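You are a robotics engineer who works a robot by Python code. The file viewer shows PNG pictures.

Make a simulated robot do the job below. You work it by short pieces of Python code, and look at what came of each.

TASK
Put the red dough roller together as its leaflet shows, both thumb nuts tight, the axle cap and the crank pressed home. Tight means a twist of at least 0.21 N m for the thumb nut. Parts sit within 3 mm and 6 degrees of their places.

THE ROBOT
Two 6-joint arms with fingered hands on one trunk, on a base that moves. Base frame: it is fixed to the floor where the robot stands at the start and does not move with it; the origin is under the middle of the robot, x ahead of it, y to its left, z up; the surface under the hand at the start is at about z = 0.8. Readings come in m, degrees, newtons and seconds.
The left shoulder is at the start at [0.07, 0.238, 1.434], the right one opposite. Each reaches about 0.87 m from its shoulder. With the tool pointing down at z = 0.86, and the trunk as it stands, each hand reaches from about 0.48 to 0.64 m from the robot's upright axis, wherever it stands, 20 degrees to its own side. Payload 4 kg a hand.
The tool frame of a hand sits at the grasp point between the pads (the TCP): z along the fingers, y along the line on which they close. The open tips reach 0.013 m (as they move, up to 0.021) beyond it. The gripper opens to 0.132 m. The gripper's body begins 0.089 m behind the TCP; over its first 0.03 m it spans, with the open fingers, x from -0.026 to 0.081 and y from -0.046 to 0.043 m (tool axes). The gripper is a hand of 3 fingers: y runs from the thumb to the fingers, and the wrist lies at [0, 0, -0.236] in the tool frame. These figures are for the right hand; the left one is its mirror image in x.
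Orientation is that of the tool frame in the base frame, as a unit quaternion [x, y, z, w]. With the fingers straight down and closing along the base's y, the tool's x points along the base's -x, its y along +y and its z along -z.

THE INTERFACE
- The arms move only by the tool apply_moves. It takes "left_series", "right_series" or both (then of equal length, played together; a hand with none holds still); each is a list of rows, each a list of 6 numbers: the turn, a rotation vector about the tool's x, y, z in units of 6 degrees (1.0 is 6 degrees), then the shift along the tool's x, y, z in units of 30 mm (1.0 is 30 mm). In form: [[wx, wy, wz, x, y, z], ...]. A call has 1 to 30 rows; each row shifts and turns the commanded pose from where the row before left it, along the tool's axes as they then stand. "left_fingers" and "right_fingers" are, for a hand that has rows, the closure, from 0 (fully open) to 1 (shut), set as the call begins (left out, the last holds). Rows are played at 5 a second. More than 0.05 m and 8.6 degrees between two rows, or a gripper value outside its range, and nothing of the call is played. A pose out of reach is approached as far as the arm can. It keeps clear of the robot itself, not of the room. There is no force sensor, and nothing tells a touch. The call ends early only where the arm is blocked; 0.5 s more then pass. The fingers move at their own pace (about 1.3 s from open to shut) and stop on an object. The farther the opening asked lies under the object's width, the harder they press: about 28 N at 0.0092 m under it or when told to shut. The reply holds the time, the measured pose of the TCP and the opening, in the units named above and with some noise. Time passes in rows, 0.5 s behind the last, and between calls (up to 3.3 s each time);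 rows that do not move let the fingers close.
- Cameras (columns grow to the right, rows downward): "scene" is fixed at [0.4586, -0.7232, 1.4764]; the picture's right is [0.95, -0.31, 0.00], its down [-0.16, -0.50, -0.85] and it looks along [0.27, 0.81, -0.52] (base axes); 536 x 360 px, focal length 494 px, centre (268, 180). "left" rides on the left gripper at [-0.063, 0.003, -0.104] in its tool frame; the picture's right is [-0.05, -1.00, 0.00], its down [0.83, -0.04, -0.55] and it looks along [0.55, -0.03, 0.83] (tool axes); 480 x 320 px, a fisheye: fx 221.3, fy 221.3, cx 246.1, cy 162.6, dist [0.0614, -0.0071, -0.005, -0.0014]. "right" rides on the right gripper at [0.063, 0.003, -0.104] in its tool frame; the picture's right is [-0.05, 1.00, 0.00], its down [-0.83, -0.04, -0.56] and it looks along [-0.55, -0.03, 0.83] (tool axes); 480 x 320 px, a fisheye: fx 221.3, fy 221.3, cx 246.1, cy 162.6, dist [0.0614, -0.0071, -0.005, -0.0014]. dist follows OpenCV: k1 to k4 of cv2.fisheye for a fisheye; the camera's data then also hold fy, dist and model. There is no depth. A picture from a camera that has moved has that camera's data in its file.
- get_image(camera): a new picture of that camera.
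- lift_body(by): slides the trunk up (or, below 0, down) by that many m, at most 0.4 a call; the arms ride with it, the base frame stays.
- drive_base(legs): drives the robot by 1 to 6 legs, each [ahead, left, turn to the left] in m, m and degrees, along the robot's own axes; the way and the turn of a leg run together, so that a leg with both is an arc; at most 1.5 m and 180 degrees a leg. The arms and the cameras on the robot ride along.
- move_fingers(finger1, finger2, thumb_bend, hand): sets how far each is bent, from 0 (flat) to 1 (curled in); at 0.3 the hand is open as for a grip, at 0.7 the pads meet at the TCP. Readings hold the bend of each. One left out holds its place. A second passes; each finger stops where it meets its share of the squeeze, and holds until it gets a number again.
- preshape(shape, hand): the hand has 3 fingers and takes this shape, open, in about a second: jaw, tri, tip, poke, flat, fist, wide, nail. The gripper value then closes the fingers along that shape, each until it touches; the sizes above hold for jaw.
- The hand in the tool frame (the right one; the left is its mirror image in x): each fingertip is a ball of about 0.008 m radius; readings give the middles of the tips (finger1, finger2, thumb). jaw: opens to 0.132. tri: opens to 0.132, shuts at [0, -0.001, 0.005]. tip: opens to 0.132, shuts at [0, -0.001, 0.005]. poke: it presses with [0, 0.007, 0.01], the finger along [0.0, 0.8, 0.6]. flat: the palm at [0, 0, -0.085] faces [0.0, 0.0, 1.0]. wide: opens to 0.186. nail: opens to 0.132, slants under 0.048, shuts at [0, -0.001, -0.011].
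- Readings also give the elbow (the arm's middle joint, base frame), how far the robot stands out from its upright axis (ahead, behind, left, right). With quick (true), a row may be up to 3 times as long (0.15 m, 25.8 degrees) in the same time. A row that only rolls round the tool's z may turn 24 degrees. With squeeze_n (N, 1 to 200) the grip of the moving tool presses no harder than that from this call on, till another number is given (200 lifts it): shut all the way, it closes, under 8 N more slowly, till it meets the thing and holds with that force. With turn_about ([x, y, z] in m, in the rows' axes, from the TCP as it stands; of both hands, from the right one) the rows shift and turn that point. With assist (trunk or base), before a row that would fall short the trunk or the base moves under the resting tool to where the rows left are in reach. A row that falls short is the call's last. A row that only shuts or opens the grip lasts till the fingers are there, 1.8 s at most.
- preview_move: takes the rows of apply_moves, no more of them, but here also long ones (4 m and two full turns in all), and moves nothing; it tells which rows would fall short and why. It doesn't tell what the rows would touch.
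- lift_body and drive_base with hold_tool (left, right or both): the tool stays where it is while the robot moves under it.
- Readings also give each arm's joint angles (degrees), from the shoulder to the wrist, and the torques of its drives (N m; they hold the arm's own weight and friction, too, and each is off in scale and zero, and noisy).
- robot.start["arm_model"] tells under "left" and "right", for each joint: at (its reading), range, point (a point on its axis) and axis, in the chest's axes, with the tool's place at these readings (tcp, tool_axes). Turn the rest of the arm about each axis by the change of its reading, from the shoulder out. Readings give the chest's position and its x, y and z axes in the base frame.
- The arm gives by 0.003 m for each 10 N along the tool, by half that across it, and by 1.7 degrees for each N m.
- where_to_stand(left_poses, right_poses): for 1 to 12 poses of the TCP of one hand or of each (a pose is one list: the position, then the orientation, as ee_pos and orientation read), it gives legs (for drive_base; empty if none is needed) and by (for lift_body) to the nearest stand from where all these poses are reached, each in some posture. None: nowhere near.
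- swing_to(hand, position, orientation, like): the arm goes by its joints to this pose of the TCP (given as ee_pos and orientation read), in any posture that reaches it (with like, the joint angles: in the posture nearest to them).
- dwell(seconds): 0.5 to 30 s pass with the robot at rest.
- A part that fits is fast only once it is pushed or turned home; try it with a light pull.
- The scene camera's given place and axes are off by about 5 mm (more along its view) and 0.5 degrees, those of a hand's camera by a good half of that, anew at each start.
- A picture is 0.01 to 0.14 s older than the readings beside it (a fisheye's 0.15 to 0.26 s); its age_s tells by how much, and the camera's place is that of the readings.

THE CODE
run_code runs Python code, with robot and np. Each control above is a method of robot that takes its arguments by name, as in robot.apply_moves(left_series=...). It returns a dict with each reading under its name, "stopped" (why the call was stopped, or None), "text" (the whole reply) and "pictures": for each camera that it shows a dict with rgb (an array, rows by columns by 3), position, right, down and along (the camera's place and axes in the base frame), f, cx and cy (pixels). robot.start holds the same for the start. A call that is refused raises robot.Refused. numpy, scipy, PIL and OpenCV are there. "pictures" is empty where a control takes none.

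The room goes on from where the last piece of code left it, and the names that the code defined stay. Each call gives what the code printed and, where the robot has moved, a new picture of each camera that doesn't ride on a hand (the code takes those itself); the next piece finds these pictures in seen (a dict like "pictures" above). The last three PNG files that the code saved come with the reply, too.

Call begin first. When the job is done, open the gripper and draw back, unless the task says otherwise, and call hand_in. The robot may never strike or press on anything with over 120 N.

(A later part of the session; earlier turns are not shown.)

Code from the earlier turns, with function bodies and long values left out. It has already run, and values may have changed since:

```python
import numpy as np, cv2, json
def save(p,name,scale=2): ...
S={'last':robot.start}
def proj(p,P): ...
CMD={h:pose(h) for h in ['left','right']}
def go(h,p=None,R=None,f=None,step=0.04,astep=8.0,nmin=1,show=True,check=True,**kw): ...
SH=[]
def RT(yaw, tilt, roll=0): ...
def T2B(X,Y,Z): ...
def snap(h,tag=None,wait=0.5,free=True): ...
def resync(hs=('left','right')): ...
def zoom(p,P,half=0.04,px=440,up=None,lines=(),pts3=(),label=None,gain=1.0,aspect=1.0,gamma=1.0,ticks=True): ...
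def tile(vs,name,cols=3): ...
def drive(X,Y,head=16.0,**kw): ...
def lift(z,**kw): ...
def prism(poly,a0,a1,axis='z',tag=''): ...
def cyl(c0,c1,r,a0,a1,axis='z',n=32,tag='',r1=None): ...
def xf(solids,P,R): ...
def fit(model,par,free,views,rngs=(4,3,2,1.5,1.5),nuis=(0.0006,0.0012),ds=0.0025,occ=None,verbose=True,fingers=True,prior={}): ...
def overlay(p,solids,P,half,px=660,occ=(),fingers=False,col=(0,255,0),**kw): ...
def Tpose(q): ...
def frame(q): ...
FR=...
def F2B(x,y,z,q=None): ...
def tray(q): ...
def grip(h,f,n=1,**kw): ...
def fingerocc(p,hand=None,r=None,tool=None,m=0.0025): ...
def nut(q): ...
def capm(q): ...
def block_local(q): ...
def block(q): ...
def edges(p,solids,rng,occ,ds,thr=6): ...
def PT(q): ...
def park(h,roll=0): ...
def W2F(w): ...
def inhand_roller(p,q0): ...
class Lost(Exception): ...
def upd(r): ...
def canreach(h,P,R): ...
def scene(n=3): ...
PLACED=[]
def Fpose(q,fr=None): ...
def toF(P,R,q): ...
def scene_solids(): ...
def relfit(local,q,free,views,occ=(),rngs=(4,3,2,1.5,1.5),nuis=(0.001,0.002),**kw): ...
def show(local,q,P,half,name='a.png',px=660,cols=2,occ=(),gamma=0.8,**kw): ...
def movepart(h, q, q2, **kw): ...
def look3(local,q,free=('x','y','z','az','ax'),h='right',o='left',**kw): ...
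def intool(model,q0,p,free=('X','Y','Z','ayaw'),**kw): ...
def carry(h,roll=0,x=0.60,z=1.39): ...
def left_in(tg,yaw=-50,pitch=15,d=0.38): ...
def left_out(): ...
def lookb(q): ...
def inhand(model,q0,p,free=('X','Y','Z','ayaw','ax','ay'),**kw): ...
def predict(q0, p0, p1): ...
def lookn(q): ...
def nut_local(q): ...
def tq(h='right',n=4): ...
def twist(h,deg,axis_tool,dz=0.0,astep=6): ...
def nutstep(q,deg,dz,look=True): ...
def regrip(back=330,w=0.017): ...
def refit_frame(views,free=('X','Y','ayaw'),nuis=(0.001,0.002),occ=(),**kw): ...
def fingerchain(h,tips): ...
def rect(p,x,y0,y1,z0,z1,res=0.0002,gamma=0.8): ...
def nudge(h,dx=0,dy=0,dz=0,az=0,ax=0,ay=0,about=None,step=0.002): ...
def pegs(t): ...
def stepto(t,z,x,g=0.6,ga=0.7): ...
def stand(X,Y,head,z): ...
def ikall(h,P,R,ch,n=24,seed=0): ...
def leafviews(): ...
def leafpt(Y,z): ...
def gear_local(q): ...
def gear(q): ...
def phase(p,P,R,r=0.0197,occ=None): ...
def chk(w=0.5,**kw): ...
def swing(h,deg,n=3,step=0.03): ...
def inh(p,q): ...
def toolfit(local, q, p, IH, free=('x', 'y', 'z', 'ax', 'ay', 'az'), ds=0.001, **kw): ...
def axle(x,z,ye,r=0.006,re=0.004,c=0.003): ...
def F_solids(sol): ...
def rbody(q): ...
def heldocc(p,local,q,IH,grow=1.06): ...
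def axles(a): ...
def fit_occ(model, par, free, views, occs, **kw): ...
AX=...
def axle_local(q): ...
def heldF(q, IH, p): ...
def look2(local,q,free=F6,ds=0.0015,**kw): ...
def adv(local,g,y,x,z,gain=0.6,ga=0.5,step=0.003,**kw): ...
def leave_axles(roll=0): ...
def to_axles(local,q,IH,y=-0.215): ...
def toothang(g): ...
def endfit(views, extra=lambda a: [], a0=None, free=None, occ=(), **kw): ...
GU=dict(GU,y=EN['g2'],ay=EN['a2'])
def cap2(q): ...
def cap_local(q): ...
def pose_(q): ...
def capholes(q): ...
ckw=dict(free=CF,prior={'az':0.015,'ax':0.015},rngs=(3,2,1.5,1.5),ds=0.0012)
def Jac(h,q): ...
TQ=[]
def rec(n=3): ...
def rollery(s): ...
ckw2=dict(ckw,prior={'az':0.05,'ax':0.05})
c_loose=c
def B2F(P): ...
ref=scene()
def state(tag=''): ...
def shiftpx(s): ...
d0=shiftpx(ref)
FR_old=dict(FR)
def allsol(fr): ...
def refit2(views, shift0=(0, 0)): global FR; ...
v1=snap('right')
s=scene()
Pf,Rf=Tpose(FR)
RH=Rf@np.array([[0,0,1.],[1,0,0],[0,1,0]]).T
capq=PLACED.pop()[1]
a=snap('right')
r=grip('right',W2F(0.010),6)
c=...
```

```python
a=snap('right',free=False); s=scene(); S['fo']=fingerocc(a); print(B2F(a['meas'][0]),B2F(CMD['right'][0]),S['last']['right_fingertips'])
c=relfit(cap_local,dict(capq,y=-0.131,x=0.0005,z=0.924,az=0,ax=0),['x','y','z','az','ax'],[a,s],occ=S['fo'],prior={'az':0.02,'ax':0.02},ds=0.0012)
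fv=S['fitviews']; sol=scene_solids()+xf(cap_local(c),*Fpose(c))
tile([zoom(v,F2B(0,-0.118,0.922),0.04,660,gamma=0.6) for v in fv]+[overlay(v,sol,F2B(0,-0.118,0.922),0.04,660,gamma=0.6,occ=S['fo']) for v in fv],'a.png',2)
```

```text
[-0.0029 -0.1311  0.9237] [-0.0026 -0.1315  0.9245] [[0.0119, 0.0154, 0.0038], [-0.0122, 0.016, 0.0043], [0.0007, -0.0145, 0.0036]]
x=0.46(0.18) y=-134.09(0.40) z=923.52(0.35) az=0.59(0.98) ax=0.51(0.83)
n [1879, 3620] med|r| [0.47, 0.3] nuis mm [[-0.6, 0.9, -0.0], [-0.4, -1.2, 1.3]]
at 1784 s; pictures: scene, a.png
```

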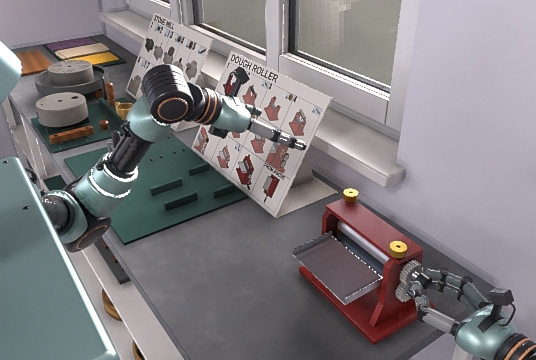

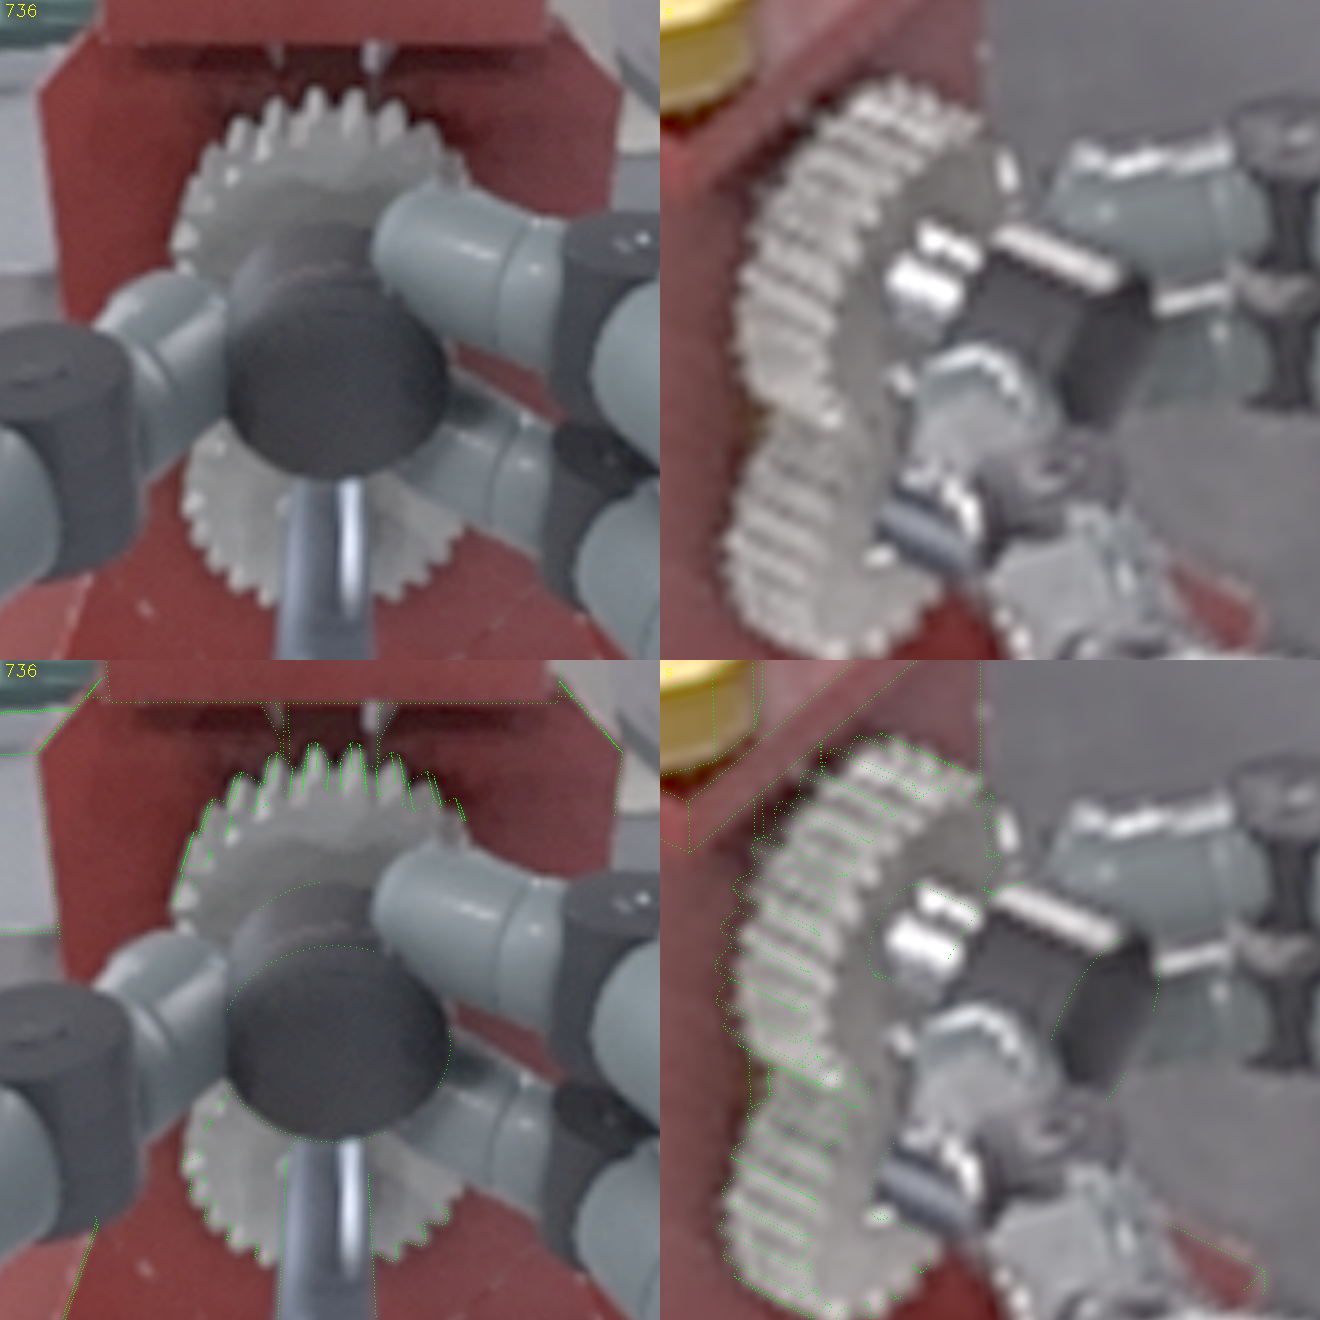

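```python
TQ.clear(); rec(3)
for y in (-0.130,-0.126,-0.123,-0.1212):
    c=adv(cap_local,c,y,AX['x2'],AX['z2'],ga=0.2,step=0.0015,**ckw); F=rec(2)
    if c['y']<y-0.0018: print('STOP'); break
rollery(scene())
show(cap_local,c,F2B(0,-0.115,0.92),0.04,occ=S['fo'],gamma=0.6)
```

```text
dtau [0. 0. 0. 0. 0. 0.] Fy -0.0 N
w 0.0177 lag mm (frame) [-0.2  0.9 -1.2]
x=0.87(0.18) y=-129.76(0.42) z=924.21(0.38) az=0.71(0.79) ax=0.43(0.72)
n [1861, 3560] med|r| [0.5, 0.3] nuis mm [[-0.1, 0.9, 0.3], [-0.4, -1.2, 1.3]]
   dtau [ 0.08 -0.12  0.02  0.   -0.   -0.04] Fy 0.2 N
w 0.0181 lag mm (frame) [-0.8  0.6 -1. ]
x=0.76(0.19) y=-125.85(0.43) z=923.91(0.38) az=0.89(0.79) ax=0.43(0.73)
n [1879, 3481] med|r| [0.49, 0.3] nuis mm [[-0.1, 1.3, 0.0], [-0.3, -1.3, 1.3]]
   dtau [-0.   -0.22 -0.1  -0.06 -0.    0.02] Fy 0.4 N
w 0.0181 lag mm (frame) [-0.   0.8 -1.2]
x=0.74(0.18) y=-123.40(0.43) z=923.72(0.38) az=1.07(0.79) ax=0.55(0.73)
n [1821, 3436] med|r| [0.46, 0.3] nuis mm [[-0.4, 0.5, -0.1], [-0.4, -1.3, 1.3]]
   dtau [-0.21 -0.5  -0.21 -0.16 -0.02 -0.01] Fy 0.9 N
w 0.0181 lag mm (frame) [-0.4  0.8 -1.1]
x=0.21(0.23) y=-120.81(0.39) z=924.53(0.35) az=1.03(0.79) ax=0.22(0.73)
n [1848, 3380] med|r| [0.48, 0.28] nuis mm [[-0.2, 0.5, 0.8], [-0.2, -1.3, 1.5]]
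   dtau [ 1.21 -1.06  0.69  0.54  0.05 -0.03] Fy 2.0 N
   roller shifts mm [-0.03  1.08]
at 1796 s; pictures: scene, a.png
```

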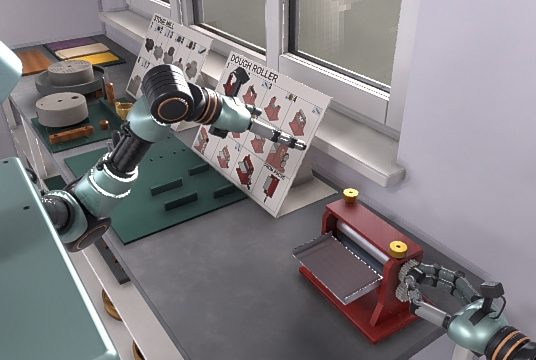

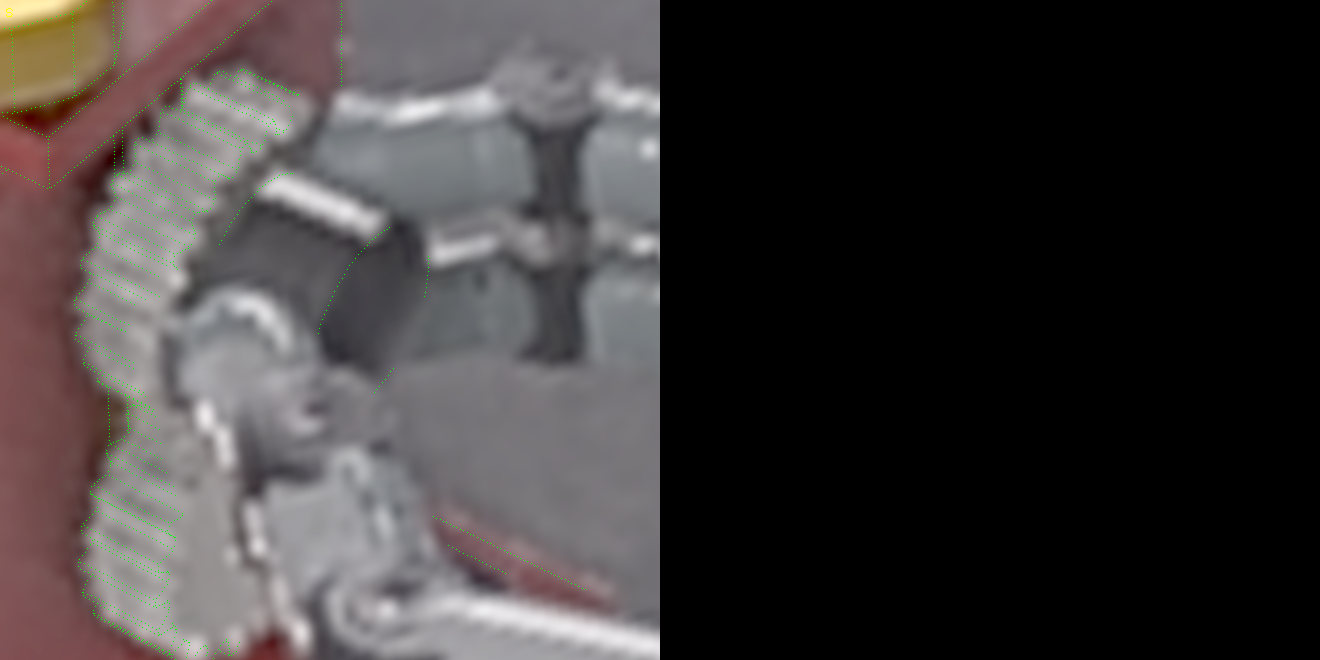

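```python
grip('right',W2F(0.04),4); resync(['right'])
nudge('right',dy=-12,step=0.004); nudge('right',dy=-16,step=0.008)
grip('right',1.0,6); resync(['right'])
go('right',F2B(AX['x2'],-0.140,AX['z2']),RH,step=0.006,astep=2); p=snap('right')
TQ.clear(); rec(4); ref,_=state(); d0=shiftpx(ref)
nudge('right',dy=7,step=0.002); state(); rec(2)
nudge('right',dy=8,step=0.0015); state(); F=rec(2)
for i in range(9):
    nudge('right',dy=2.0 if F<22 else 1.2); s,a=state(); F=rec(2)
    if F>27.5 or np.linalg.norm(shiftpx(s)-d0)>0.3: break
upd(robot.dwell(seconds=1.0)); rollery(scene())
nudge('right',dy=-22,step=0.003); nudge('right',dy=-14,step=0.007)
grip('right',W2F(0.04),5); resync(['right'])
c=look2(cap_local,dict(capq,y=-0.1204),**ckw2); rollery(scene())
```

```text
right t=1802.5 pos [ 0.8804 -0.2556  0.9245] err mm [-0.5 -1.7  0.1] rot err [ 0.11  0.01 -0.29] w 0.0 q [40.8, 4.1, 0.0, 54.1, 93.4, -90.8, 4.8]
   dtau [0. 0. 0. 0. 0. 0.] Fy -0.0 N
 cmd y -141.2 tcp [  -0.6 -141.8  924.6] cap y -120.9 frame px shift [0.05 0.84] [[0.0124, -0.0003, 0.0032], [-0.0118, 0.0, 0.0032], [0.0002, -0.0019, 0.0012]]
 cmd y -134.2 tcp [   0.2 -135.4  923.8] cap y -121.0 frame px shift [0.05 0.84] [[0.0124, -0.0003, 0.0032], [-0.0118, 0.0, 0.0032], [0.0002, -0.0019, 0.0012]]
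   dtau [-0.21 -0.26  0.02 -0.    0.    0.01] Fy 0.5 N
 cmd y -126.2 tcp [   0.8 -133.6  923.9] cap y -120.3 frame px shift [0.04 0.85] [[0.0124, -0.0003, 0.0032], [-0.0127, -0.0006, 0.0027], [0.0002, -0.0019, 0.0012]]
   dtau [-0.62 -5.53 -0.58 -0.32 -0.    0.02] Fy 10.4 N
 cmd y -124.2 tcp [   0.7 -133.4  924. ] cap y -120.3 frame px shift [0.04 0.85] [[0.0124, -0.0003, 0.0032], [-0.0127, -0.0006, 0.0027], [0.0002, -0.0019, 0.0012]]
   dtau [-1.28 -7.42 -0.35 -0.4  -0.4   0.04] Fy 14.0 N
 cmd y -122.2 tcp [   0.9 -133.3  923.9] cap y -120.3 frame px shift [0.03 0.86] [[0.0124, -0.0003, 0.0032], [-0.0127, -0.0006, 0.0027], [0.0006, -0.0006, 0.0007]]
   dtau [-1.25 -9.11 -0.45 -0.5  -0.36  0.01] Fy 17.2 N
 cmd y -120.2 tcp [   0.6 -133.5  924.2] cap y -120.2 frame px shift [0.04 0.84] [[0.0116, -0.0001, 0.0018], [-0.012, -0.0007, 0.0021], [0.0006, -0.0006, 0.0007]]
   dtau [ -1.48 -10.39  -0.56  -0.59  -0.42   0.06] Fy 19.6 N
 cmd y -118.2 tcp [   0.8 -133.5  924.6] cap y -120.3 frame px shift [0.02 0.85] [[0.0116, -0.0001, 0.0018], [-0.012, -0.0007, 0.0021], [0.0006, -0.0006, 0.0007]]
   dtau [ -1.6  -12.26  -0.62  -0.66  -0.27   0.  ] Fy 23.1 N
 cmd y -117.0 tcp [   0.8 -133.4  924.7] cap y -120.2 frame px shift [0.03 0.84] [[0.0116, -0.0001, 0.0018], [-0.012, -0.0007, 0.0021], [0.0006, -0.0006, 0.0007]]
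   dtau [ -1.05 -13.61  -0.16  -0.33  -0.29   0.03] Fy 25.7 N
 cmd y -115.8 tcp [   1.1 -133.1  924.4] cap y -120.2 frame px shift [0.03 0.83] [[0.0116, -0.0012, 0.0023], [-0.012, -0.0007, 0.0021], [-0.0005, -0.0007, 0.0002]]
   dtau [ -0.61 -14.8   -0.17  -0.35   0.02   0.04] Fy 27.9 N
   roller shifts mm [-0.29  1.49]
w 0.039 lag mm (frame) [ 0.7  0.7 -0.5]
x=0.06(0.11) y=-119.64(0.24) z=923.62(0.19) az=0.51(0.77) ax=1.59(0.83)
n [2405, 3709] med|r| [0.5, 0.29] nuis mm [[0.6, 1.3, -0.1], [-0.2, -1.3, 1.7]]
   roller shifts mm [-0.22  1.36]
at 1825 s; pictures: scene
```

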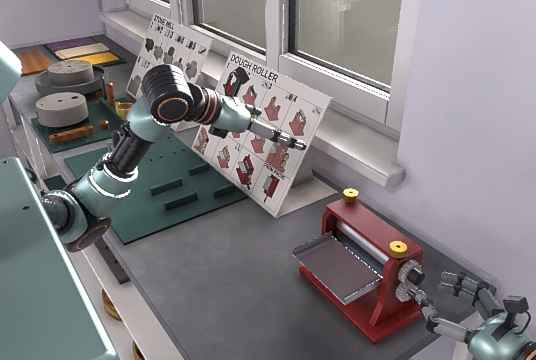

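```python
go('right',F2B(AX['x2']-0.003,-0.135,AX['z2']),RH,step=0.008,show=False); snap('right')
go('right',F2B(AX['x2']-0.003,-0.1205,AX['z2']),RH,step=0.004,show=False); a=snap('right')
c=look2(cap_local,c,**ckw2); print(B2F(a['tool'][0]))
TQ.clear(); rec(4); rollery(scene())
r=grip('right',W2F(0.0115),6); print(r['right_gripper_width'],r['right_fingertips'])
c=look2(cap_local,c,**ckw); rec(2); ry=rollery(scene())
for i in range(3):
    if ry['r2']<0.0005: break
    nudge('right',dy=-0.8); c=look2(cap_local,dict(c,y=c['y']-0.0005),**ckw); F=rec(2); ry=rollery(scene())
    if F<-2.3: break
```

```text
w 0.039 lag mm (frame) [ 0.3  0.8 -0.5]
x=-0.58(0.12) y=-119.87(0.25) z=923.75(0.20) az=0.69(0.71) ax=0.60(0.80)
n [2175, 3385] med|r| [0.47, 0.29] nuis mm [[-0.2, 0.2, 0.1], [-0.4, -1.4, 1.6]]
[-0.0018 -0.1193  0.9236]
   dtau [0. 0. 0. 0. 0. 0.] Fy -0.0 N
   roller shifts mm [-0.44  1.39]
0.0201 [[0.0116, 0.0148, 0.0041], [-0.0119, 0.0162, 0.0037], [0.0, -0.0157, 0.0034]]
w 0.02 lag mm (frame) [ 0.1  0.7 -1.1]
x=-1.16(0.31) y=-120.11(0.53) z=924.20(0.44) az=0.52(0.83) ax=0.61(0.79)
n [1887, 3439] med|r| [0.48, 0.29] nuis mm [[-0.8, 1.2, 0.6], [-0.6, -1.3, 1.2]]
   dtau [ 0.34  0.81 -0.08  0.02  0.48  0.04] Fy -1.5 N
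   roller shifts mm [0.35 0.06]
at 1834 s; pictures: scene
```

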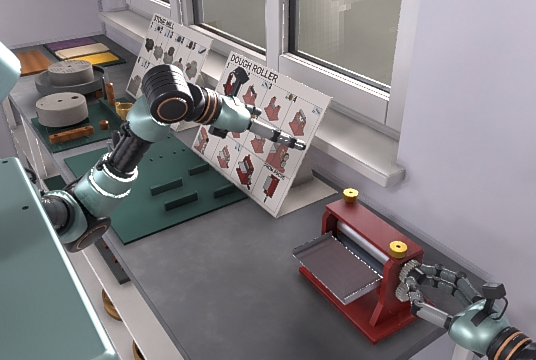

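```python
s_a=scene()
grip('right',W2F(0.039),5)
c=look2(cap_local,c,**ckw2); s_b=scene(); rollery(s_b); rec(2)
nudge('right',dy=-12,step=0.004); nudge('right',dy=-24,step=0.012)
c=look2(cap_local,c,**ckw2); s_c=scene(); rollery(s_c)
tile([zoom(v,F2B(-0.01,0.07,0.915),0.025,500,gamma=0.7) for v in (s,s_a,s_b,s_c)]+[zoom(v,F2B(0,-0.11,0.922),0.03,500,gamma=0.7) for v in (s,s_a,s_b,s_c)],'a.png',4)
```

```text
w 0.0381 lag mm (frame) [0.5 0.8 0.4]
x=0.47(0.14) y=-120.95(0.28) z=923.60(0.22) az=1.08(0.83) ax=-0.26(0.86)
n [2082, 3378] med|r| [0.45, 0.28] nuis mm [[0.2, 0.1, -0.6], [-0.5, -1.2, 1.4]]
   roller shifts mm [0.01 0.35]
   dtau [ 0.12  0.2   0.    0.03  0.04 -0.02] Fy -0.4 N
w 0.0381 lag mm (frame) [ 1.1 -0.2 -0.4]
x=0.78(0.12) y=-121.35(0.24) z=923.86(0.19) az=0.41(0.82) ax=0.99(0.82)
n [2372, 3750] med|r| [0.46, 0.29] nuis mm [[-0.3, 0.6, 0.5], [-0.4, -1.1, 1.4]]
   roller shifts mm [0.27 0.29]
at 1840 s; pictures: scene, a.png
```

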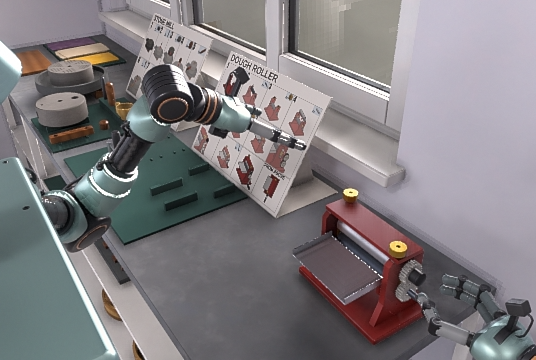

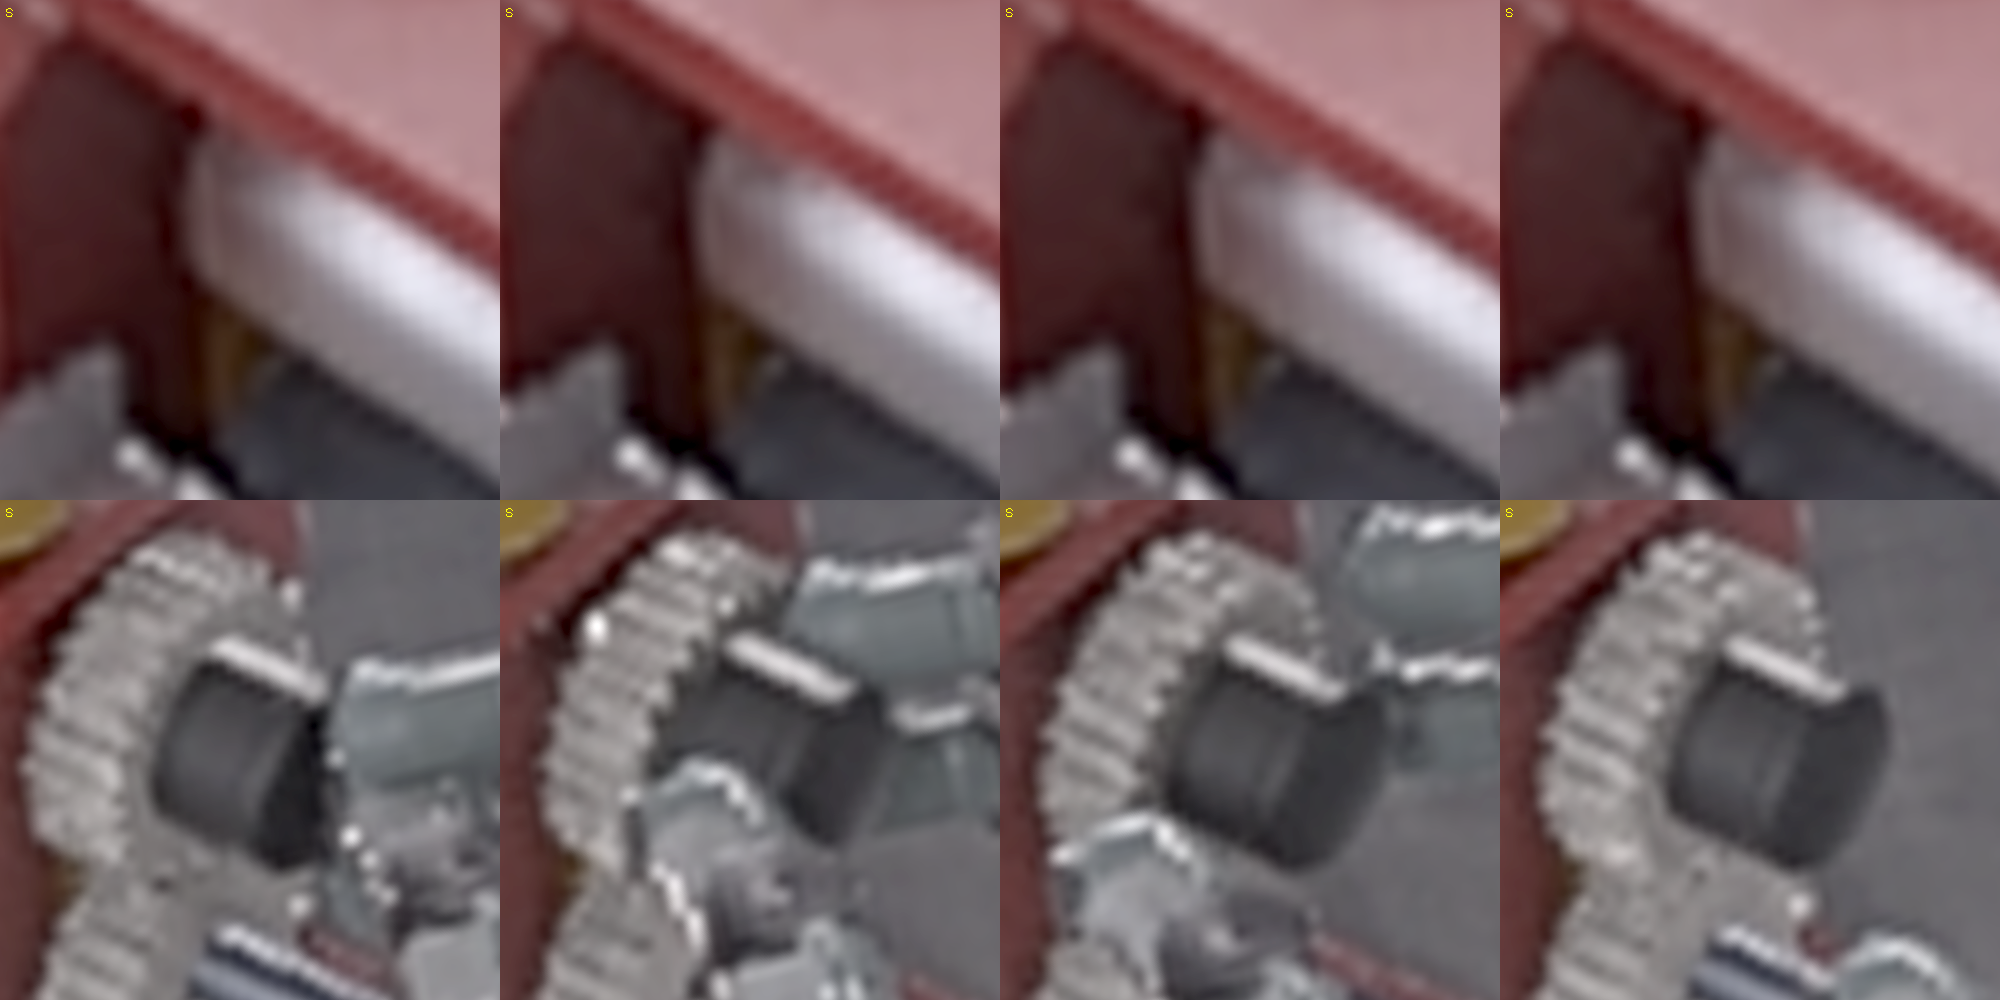

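```python
CAPF=dict(c,x=AX['x2'],z=AX['z2'],y=-0.1213,az=0,ax=0); PLACED.append((cap_local,CAPF))
GU=dict(GU,y=-0.105); PLACED[11]=(gear_local,GU)
nudge('right',dy=-25,step=0.012)
leave_axles(roll=0)
drive(-0.005,0.695,16); lift(1.36)
k0=T2B(0.566,0.45,0.84); kv=[]
for d,roll,tilt in (((0.0,0.0,0.12),0,0),((0.0,0.019,0.10),45,0),((0.0,0.019,0.09),90,0)):
    go('right',k0+T2B(*d),RT(16,tilt,roll),f=W2F(0.06)); kv.append(snap('right'))
tile([zoom(p,k0,0.075,660,gamma=0.7) for p in kv],'a.png',3); save(kv[-1],'b.png',2)
```

```text
[] [0.27, -0.3846, 1.3858]
[]
base T [-0.0546 -0.4422  0.    ] 15.6 stands [0.669, 0.271, 0.515, 0.387] t 1847.5
right t=1853.1 pos [ 0.689  -0.5347  0.947 ] err mm [-1.3  1.   1. ] rot err [ 0.09 -0.07 -0.07] w 0.0381 q [31.7, 2.8, 0.0, 73.8, 2.6, -105.5, -0.9]
right t=1855.9 pos [ 0.6778 -0.5279  0.9659] err mm [-0.3  0.9 -1. ] rot err [ 0.   0.  -0.2] w 0.0381 q [30.8, 1.6, 0.0, 79.0, 1.5, -109.7, -90.3]
left t=1857.2 pos [ 0.5266 -0.0222  1.1669] err mm [ 0.6 -1.2  0. ] rot err [ 0.09 -0.35 -0.32] w 0.1319 q [18.0, 16.3, 0.0, 128.4, 15.1, -102.6, 100.3]
[]
base T [0.0006 0.6924 0.    ] 15.5 stands [0.607, 0.271, 0.389, 0.317] t 1863.1
[] [-0.1767, 0.6646, 1.3607]
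right t=1864.8 pos [0.4302 0.583  0.9602] err mm [-0.   1.8  0.2] rot err [-0.03  0.23  0.21] w 0.0587 q [30.8, 0.7, 0.0, 82.2, 0.7, -113.1, -90.7]
right t=1866.9 pos [0.4256 0.5999 0.9394] err mm [ 0.3  0.4 -0.6] rot err [-0.22  0.06 -0.18] w 0.0593 q [29.7, -1.8, 0.0, 80.2, -1.7, -109.9, -44.8]
right t=1868.9 pos [0.425  0.5988 0.93  ] err mm [-0.3 -0.7  0. ] rot err [-0.18  0.14 -0.06] w 0.0593 q [29.2, -1.8, 0.0, 79.2, -1.8, -108.3, 0.1]
at 1869 s; pictures: scene, a.png, b.png
```

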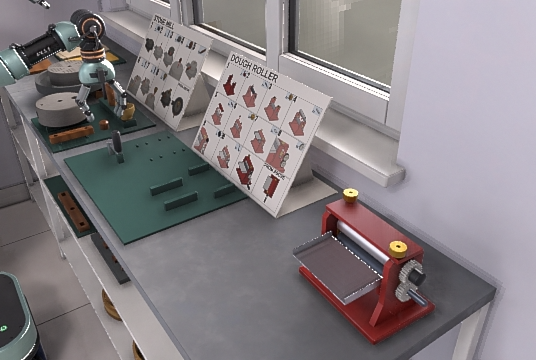

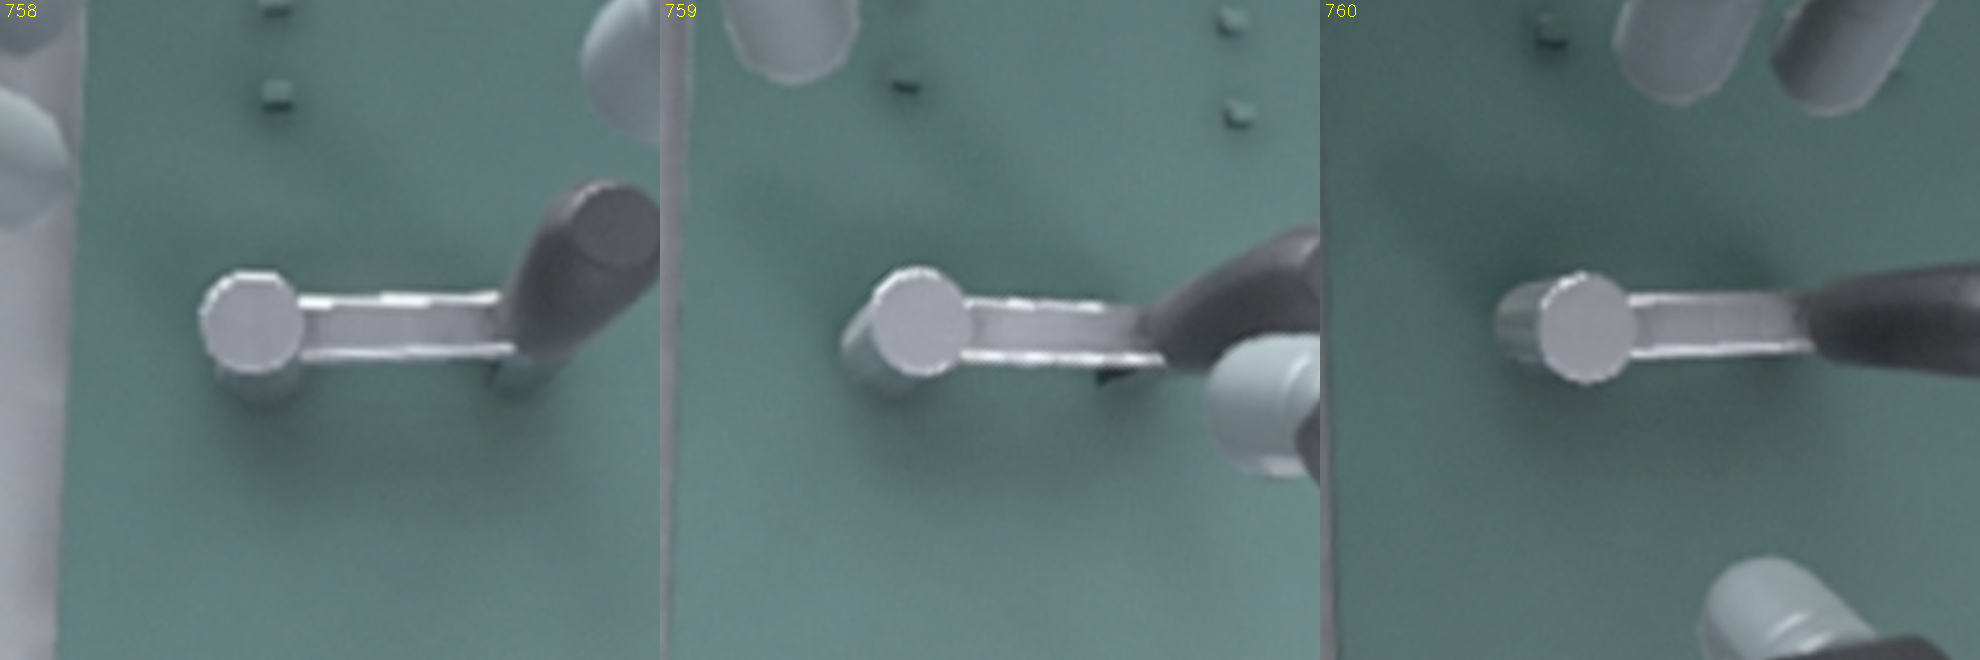

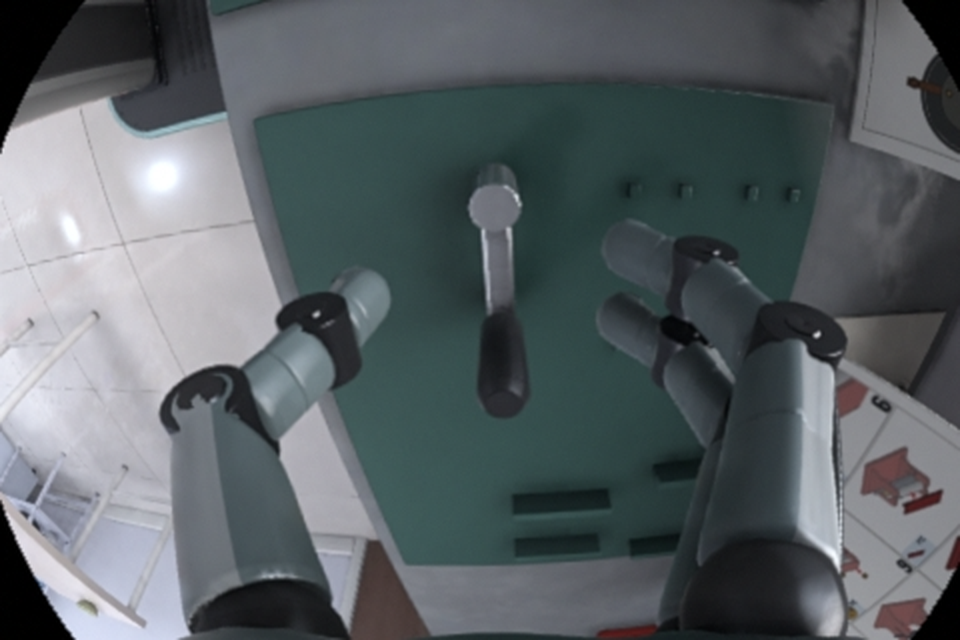

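```python
def crank_local(q):
    L=q['L']
    return [cyl(0,0,q['r'],-q['h'],0,n=32),prism([(-L,-q['aw']),(-0.009,-q['aw']),(-0.009,q['aw']),(-L,q['aw'])],q['a0'],q['a1']),
            cyl(-L,0,q['k0'],q['a1'],q['zm'],n=24,r1=q['k1'],tag='no1'),cyl(-L,0,q['k1'],q['zm'],q['zt'],n=24,r1=q['k2'],tag='no0')]
def crank(q): return xf(crank_local(q),*Tpose(q))
KA=dict(X=0.5655,Y=0.469,Z=0.842,ayaw=np.radians(91.7),r=0.0115,h=0.035,L=0.0655,aw=0.007,a0=-0.009,a1=-0.002,k0=0.009,k1=0.0115,k2=0.009,zm=0.04,zt=0.058)
cand=[]
for p in SH[:758]:
    d=k0-p['position']; n=np.linalg.norm(d)
    if d@p['along']/n>0.6 and n<0.36 and -d[2]/n<0.75: cand.append((round(n,2),round(-d[2]/n,2),p['id']))
print(sorted(cand)[:30])
ids=[c_[2] for c_ in sorted(cand,key=lambda t:t[0]+0.25*t[1])[:6]]
tile([overlay(p,crank(KA),T2B(0.566,0.44,0.85),0.07,600,gamma=0.7) for p in kv+[SH[i] for i in ids]],'a.png',3)
```

```text
[(np.float64(0.13), np.float64(0.71), 60), (np.float64(0.13), np.float64(0.71), 61), (np.float64(0.13), np.float64(0.72), 69), (np.float64(0.13), np.float64(0.72), 70), (np.float64(0.14), np.float64(0.75), 71), (np.float64(0.14), np.float64(0.75), 72), (np.float64(0.14), np.float64(0.75), 73), (np.float64(0.14), np.float64(0.75), 74), (np.float64(0.14), np.float64(0.75), 75), (np.float64(0.14), np.float64(0.75), 77), (np.float64(0.16), np.float64(0.56), 395), (np.float64(0.16), np.float64(0.56), 396), (np.float64(0.17), np.float64(0.64), 397), (np.float64(0.18), np.float64(0.68), 394), (np.float64(0.19), np.float64(0.47), 638), (np.float64(0.19), np.float64(0.47), 639), (np.float64(0.19), np.float64(0.49), 637), (np.float64(0.19), np.float64(0.49), 640), (np.float64(0.19), np.float64(0.49), 641), (np.float64(0.19), np.float64(0.49), 642), (np.float64(0.19), np.float64(0.53), 636),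 (np.float64(0.21), np.float64(0.62), 635), (np.float64(0.21), np.float64(0.65), 143), (np.float64(0.22), np.float64(0.65), 643), (np.float64(0.22), np.float64(0.74), 185), (np.float64(0.23), np.float64(0.38), 188), (np.float64(0.23), np.float64(0.38), 189), (np.float64(0.23), np.float64(0.66), 634), (np.float64(0.23), np.float64(0.71), 147), (np.float64(0.23), np.float64(0.72), 633)]
at 1869 s; pictures: a.png
```

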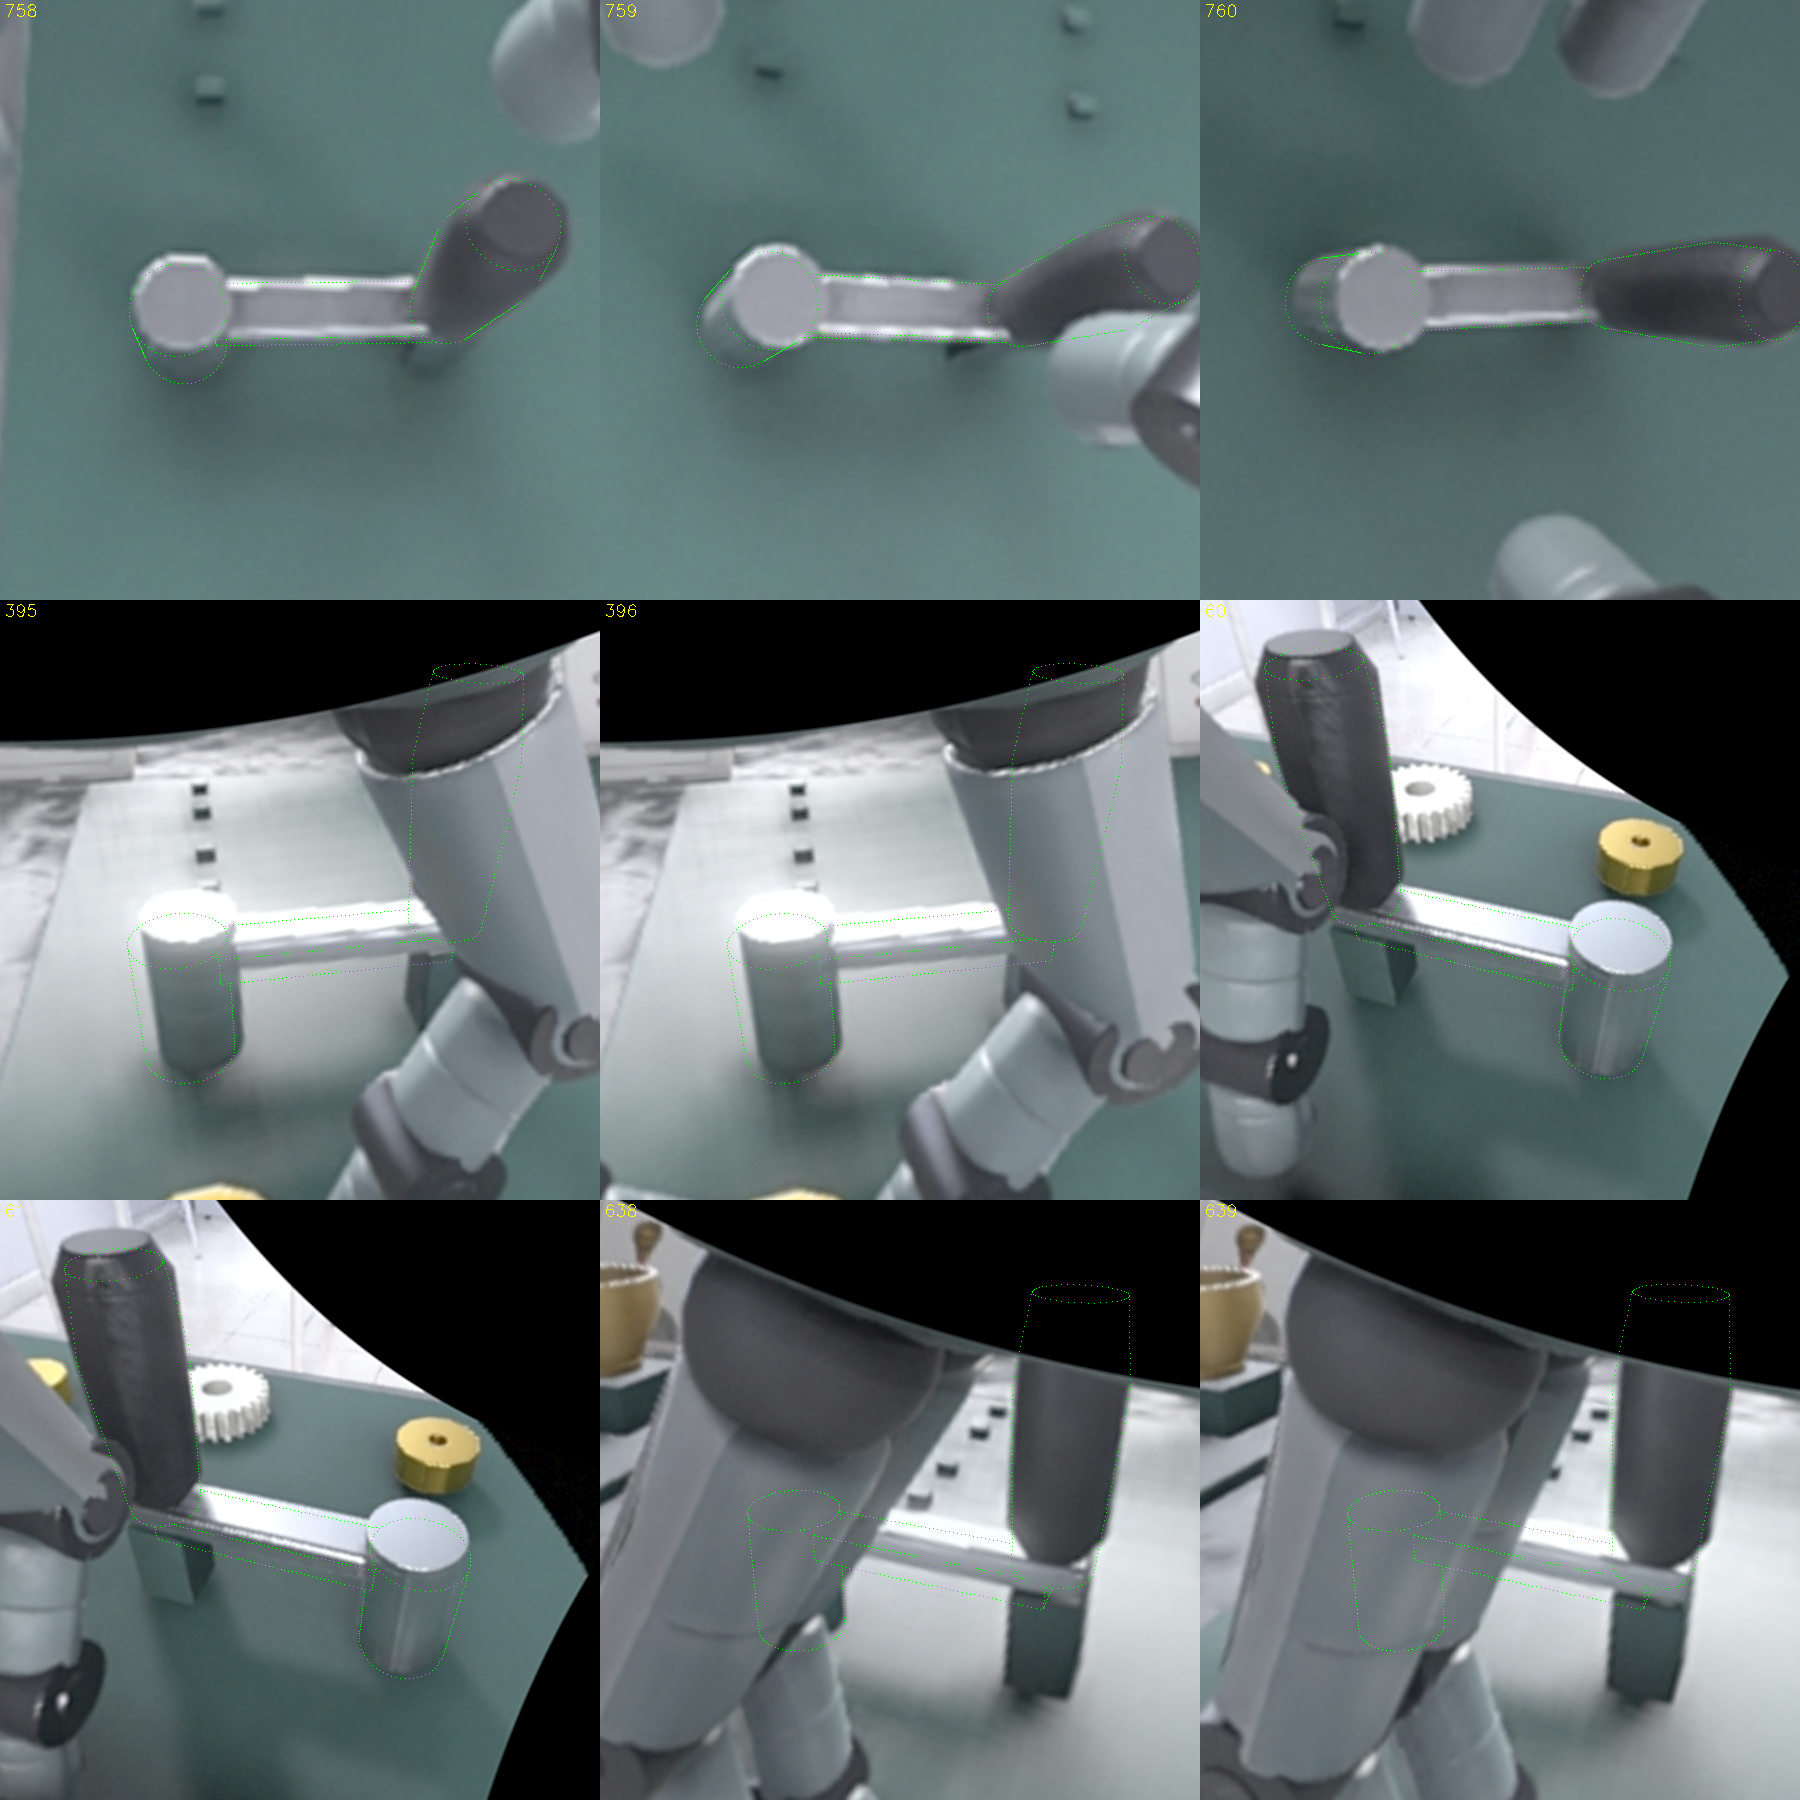

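```python
KA.update(Y=0.4678,Z=0.847,h=0.040,a0=-0.0105,a1=-0.0045,L=0.065,zm=0.049,zt=0.057,k1=0.012,k2=0.008,k0=0.0095)
kviews=kv+[SH[60],SH[395],SH[638]]
KA=fit(crank,KA,['X','Y','Z','ayaw','r','h','L','aw','a0','a1','k0','k1','k2','zm','zt'],kviews,rngs=(4,3,2,1.5,1.5),ds=0.0015,nuis=(0.0008,0.0015),prior={k:0.003 for k in KA if k!='ayaw'})
print({k:round(float(v),4) for k,v in KA.items()})
tile([overlay(p,crank(KA),T2B(0.566,0.44,0.85),0.07,600,gamma=0.7) for p in S['fitviews']],'a.png',3)
```

```text
X=565.99(0.40) Y=467.51(0.35) Z=848.35(0.55) ayaw=91.45(0.10) r=11.21(0.06) h=39.08(0.39) L=64.55(0.23) aw=0.41(0.00) a0=-0.68(0.01) a1=-0.36(0.01) k0=10.57(0.11) k1=11.44(0.09) k2=7.88(0.11) zm=48.84(0.53) zt=55.58(0.26)
n [282, 261, 262, 244, 172, 96] med|r| [0.4, 0.23, 0.15, 0.13, 0.26, 0.35] nuis mm [[0.1, 0.3, 0.1], [0.6, -0.3, 0.0], [-0.6, -0.1, 0.5], [0.0, -0.8, -0.0], [-0.4, 1.3, 0.0], [0.2, -0.4, -0.7]]
{'X': 0.566, 'Y': 0.4675, 'Z': 0.8484, 'ayaw': 1.5961, 'r': 0.0112, 'h': 0.0391, 'L': 0.0645, 'aw': 0.0072, 'a0': -0.0119, 'a1': -0.0063, 'k0': 0.0106, 'k1': 0.0114, 'k2': 0.0079, 'zm': 0.0488, 'zt': 0.0556}
at 1869 s; pictures: a.png
```

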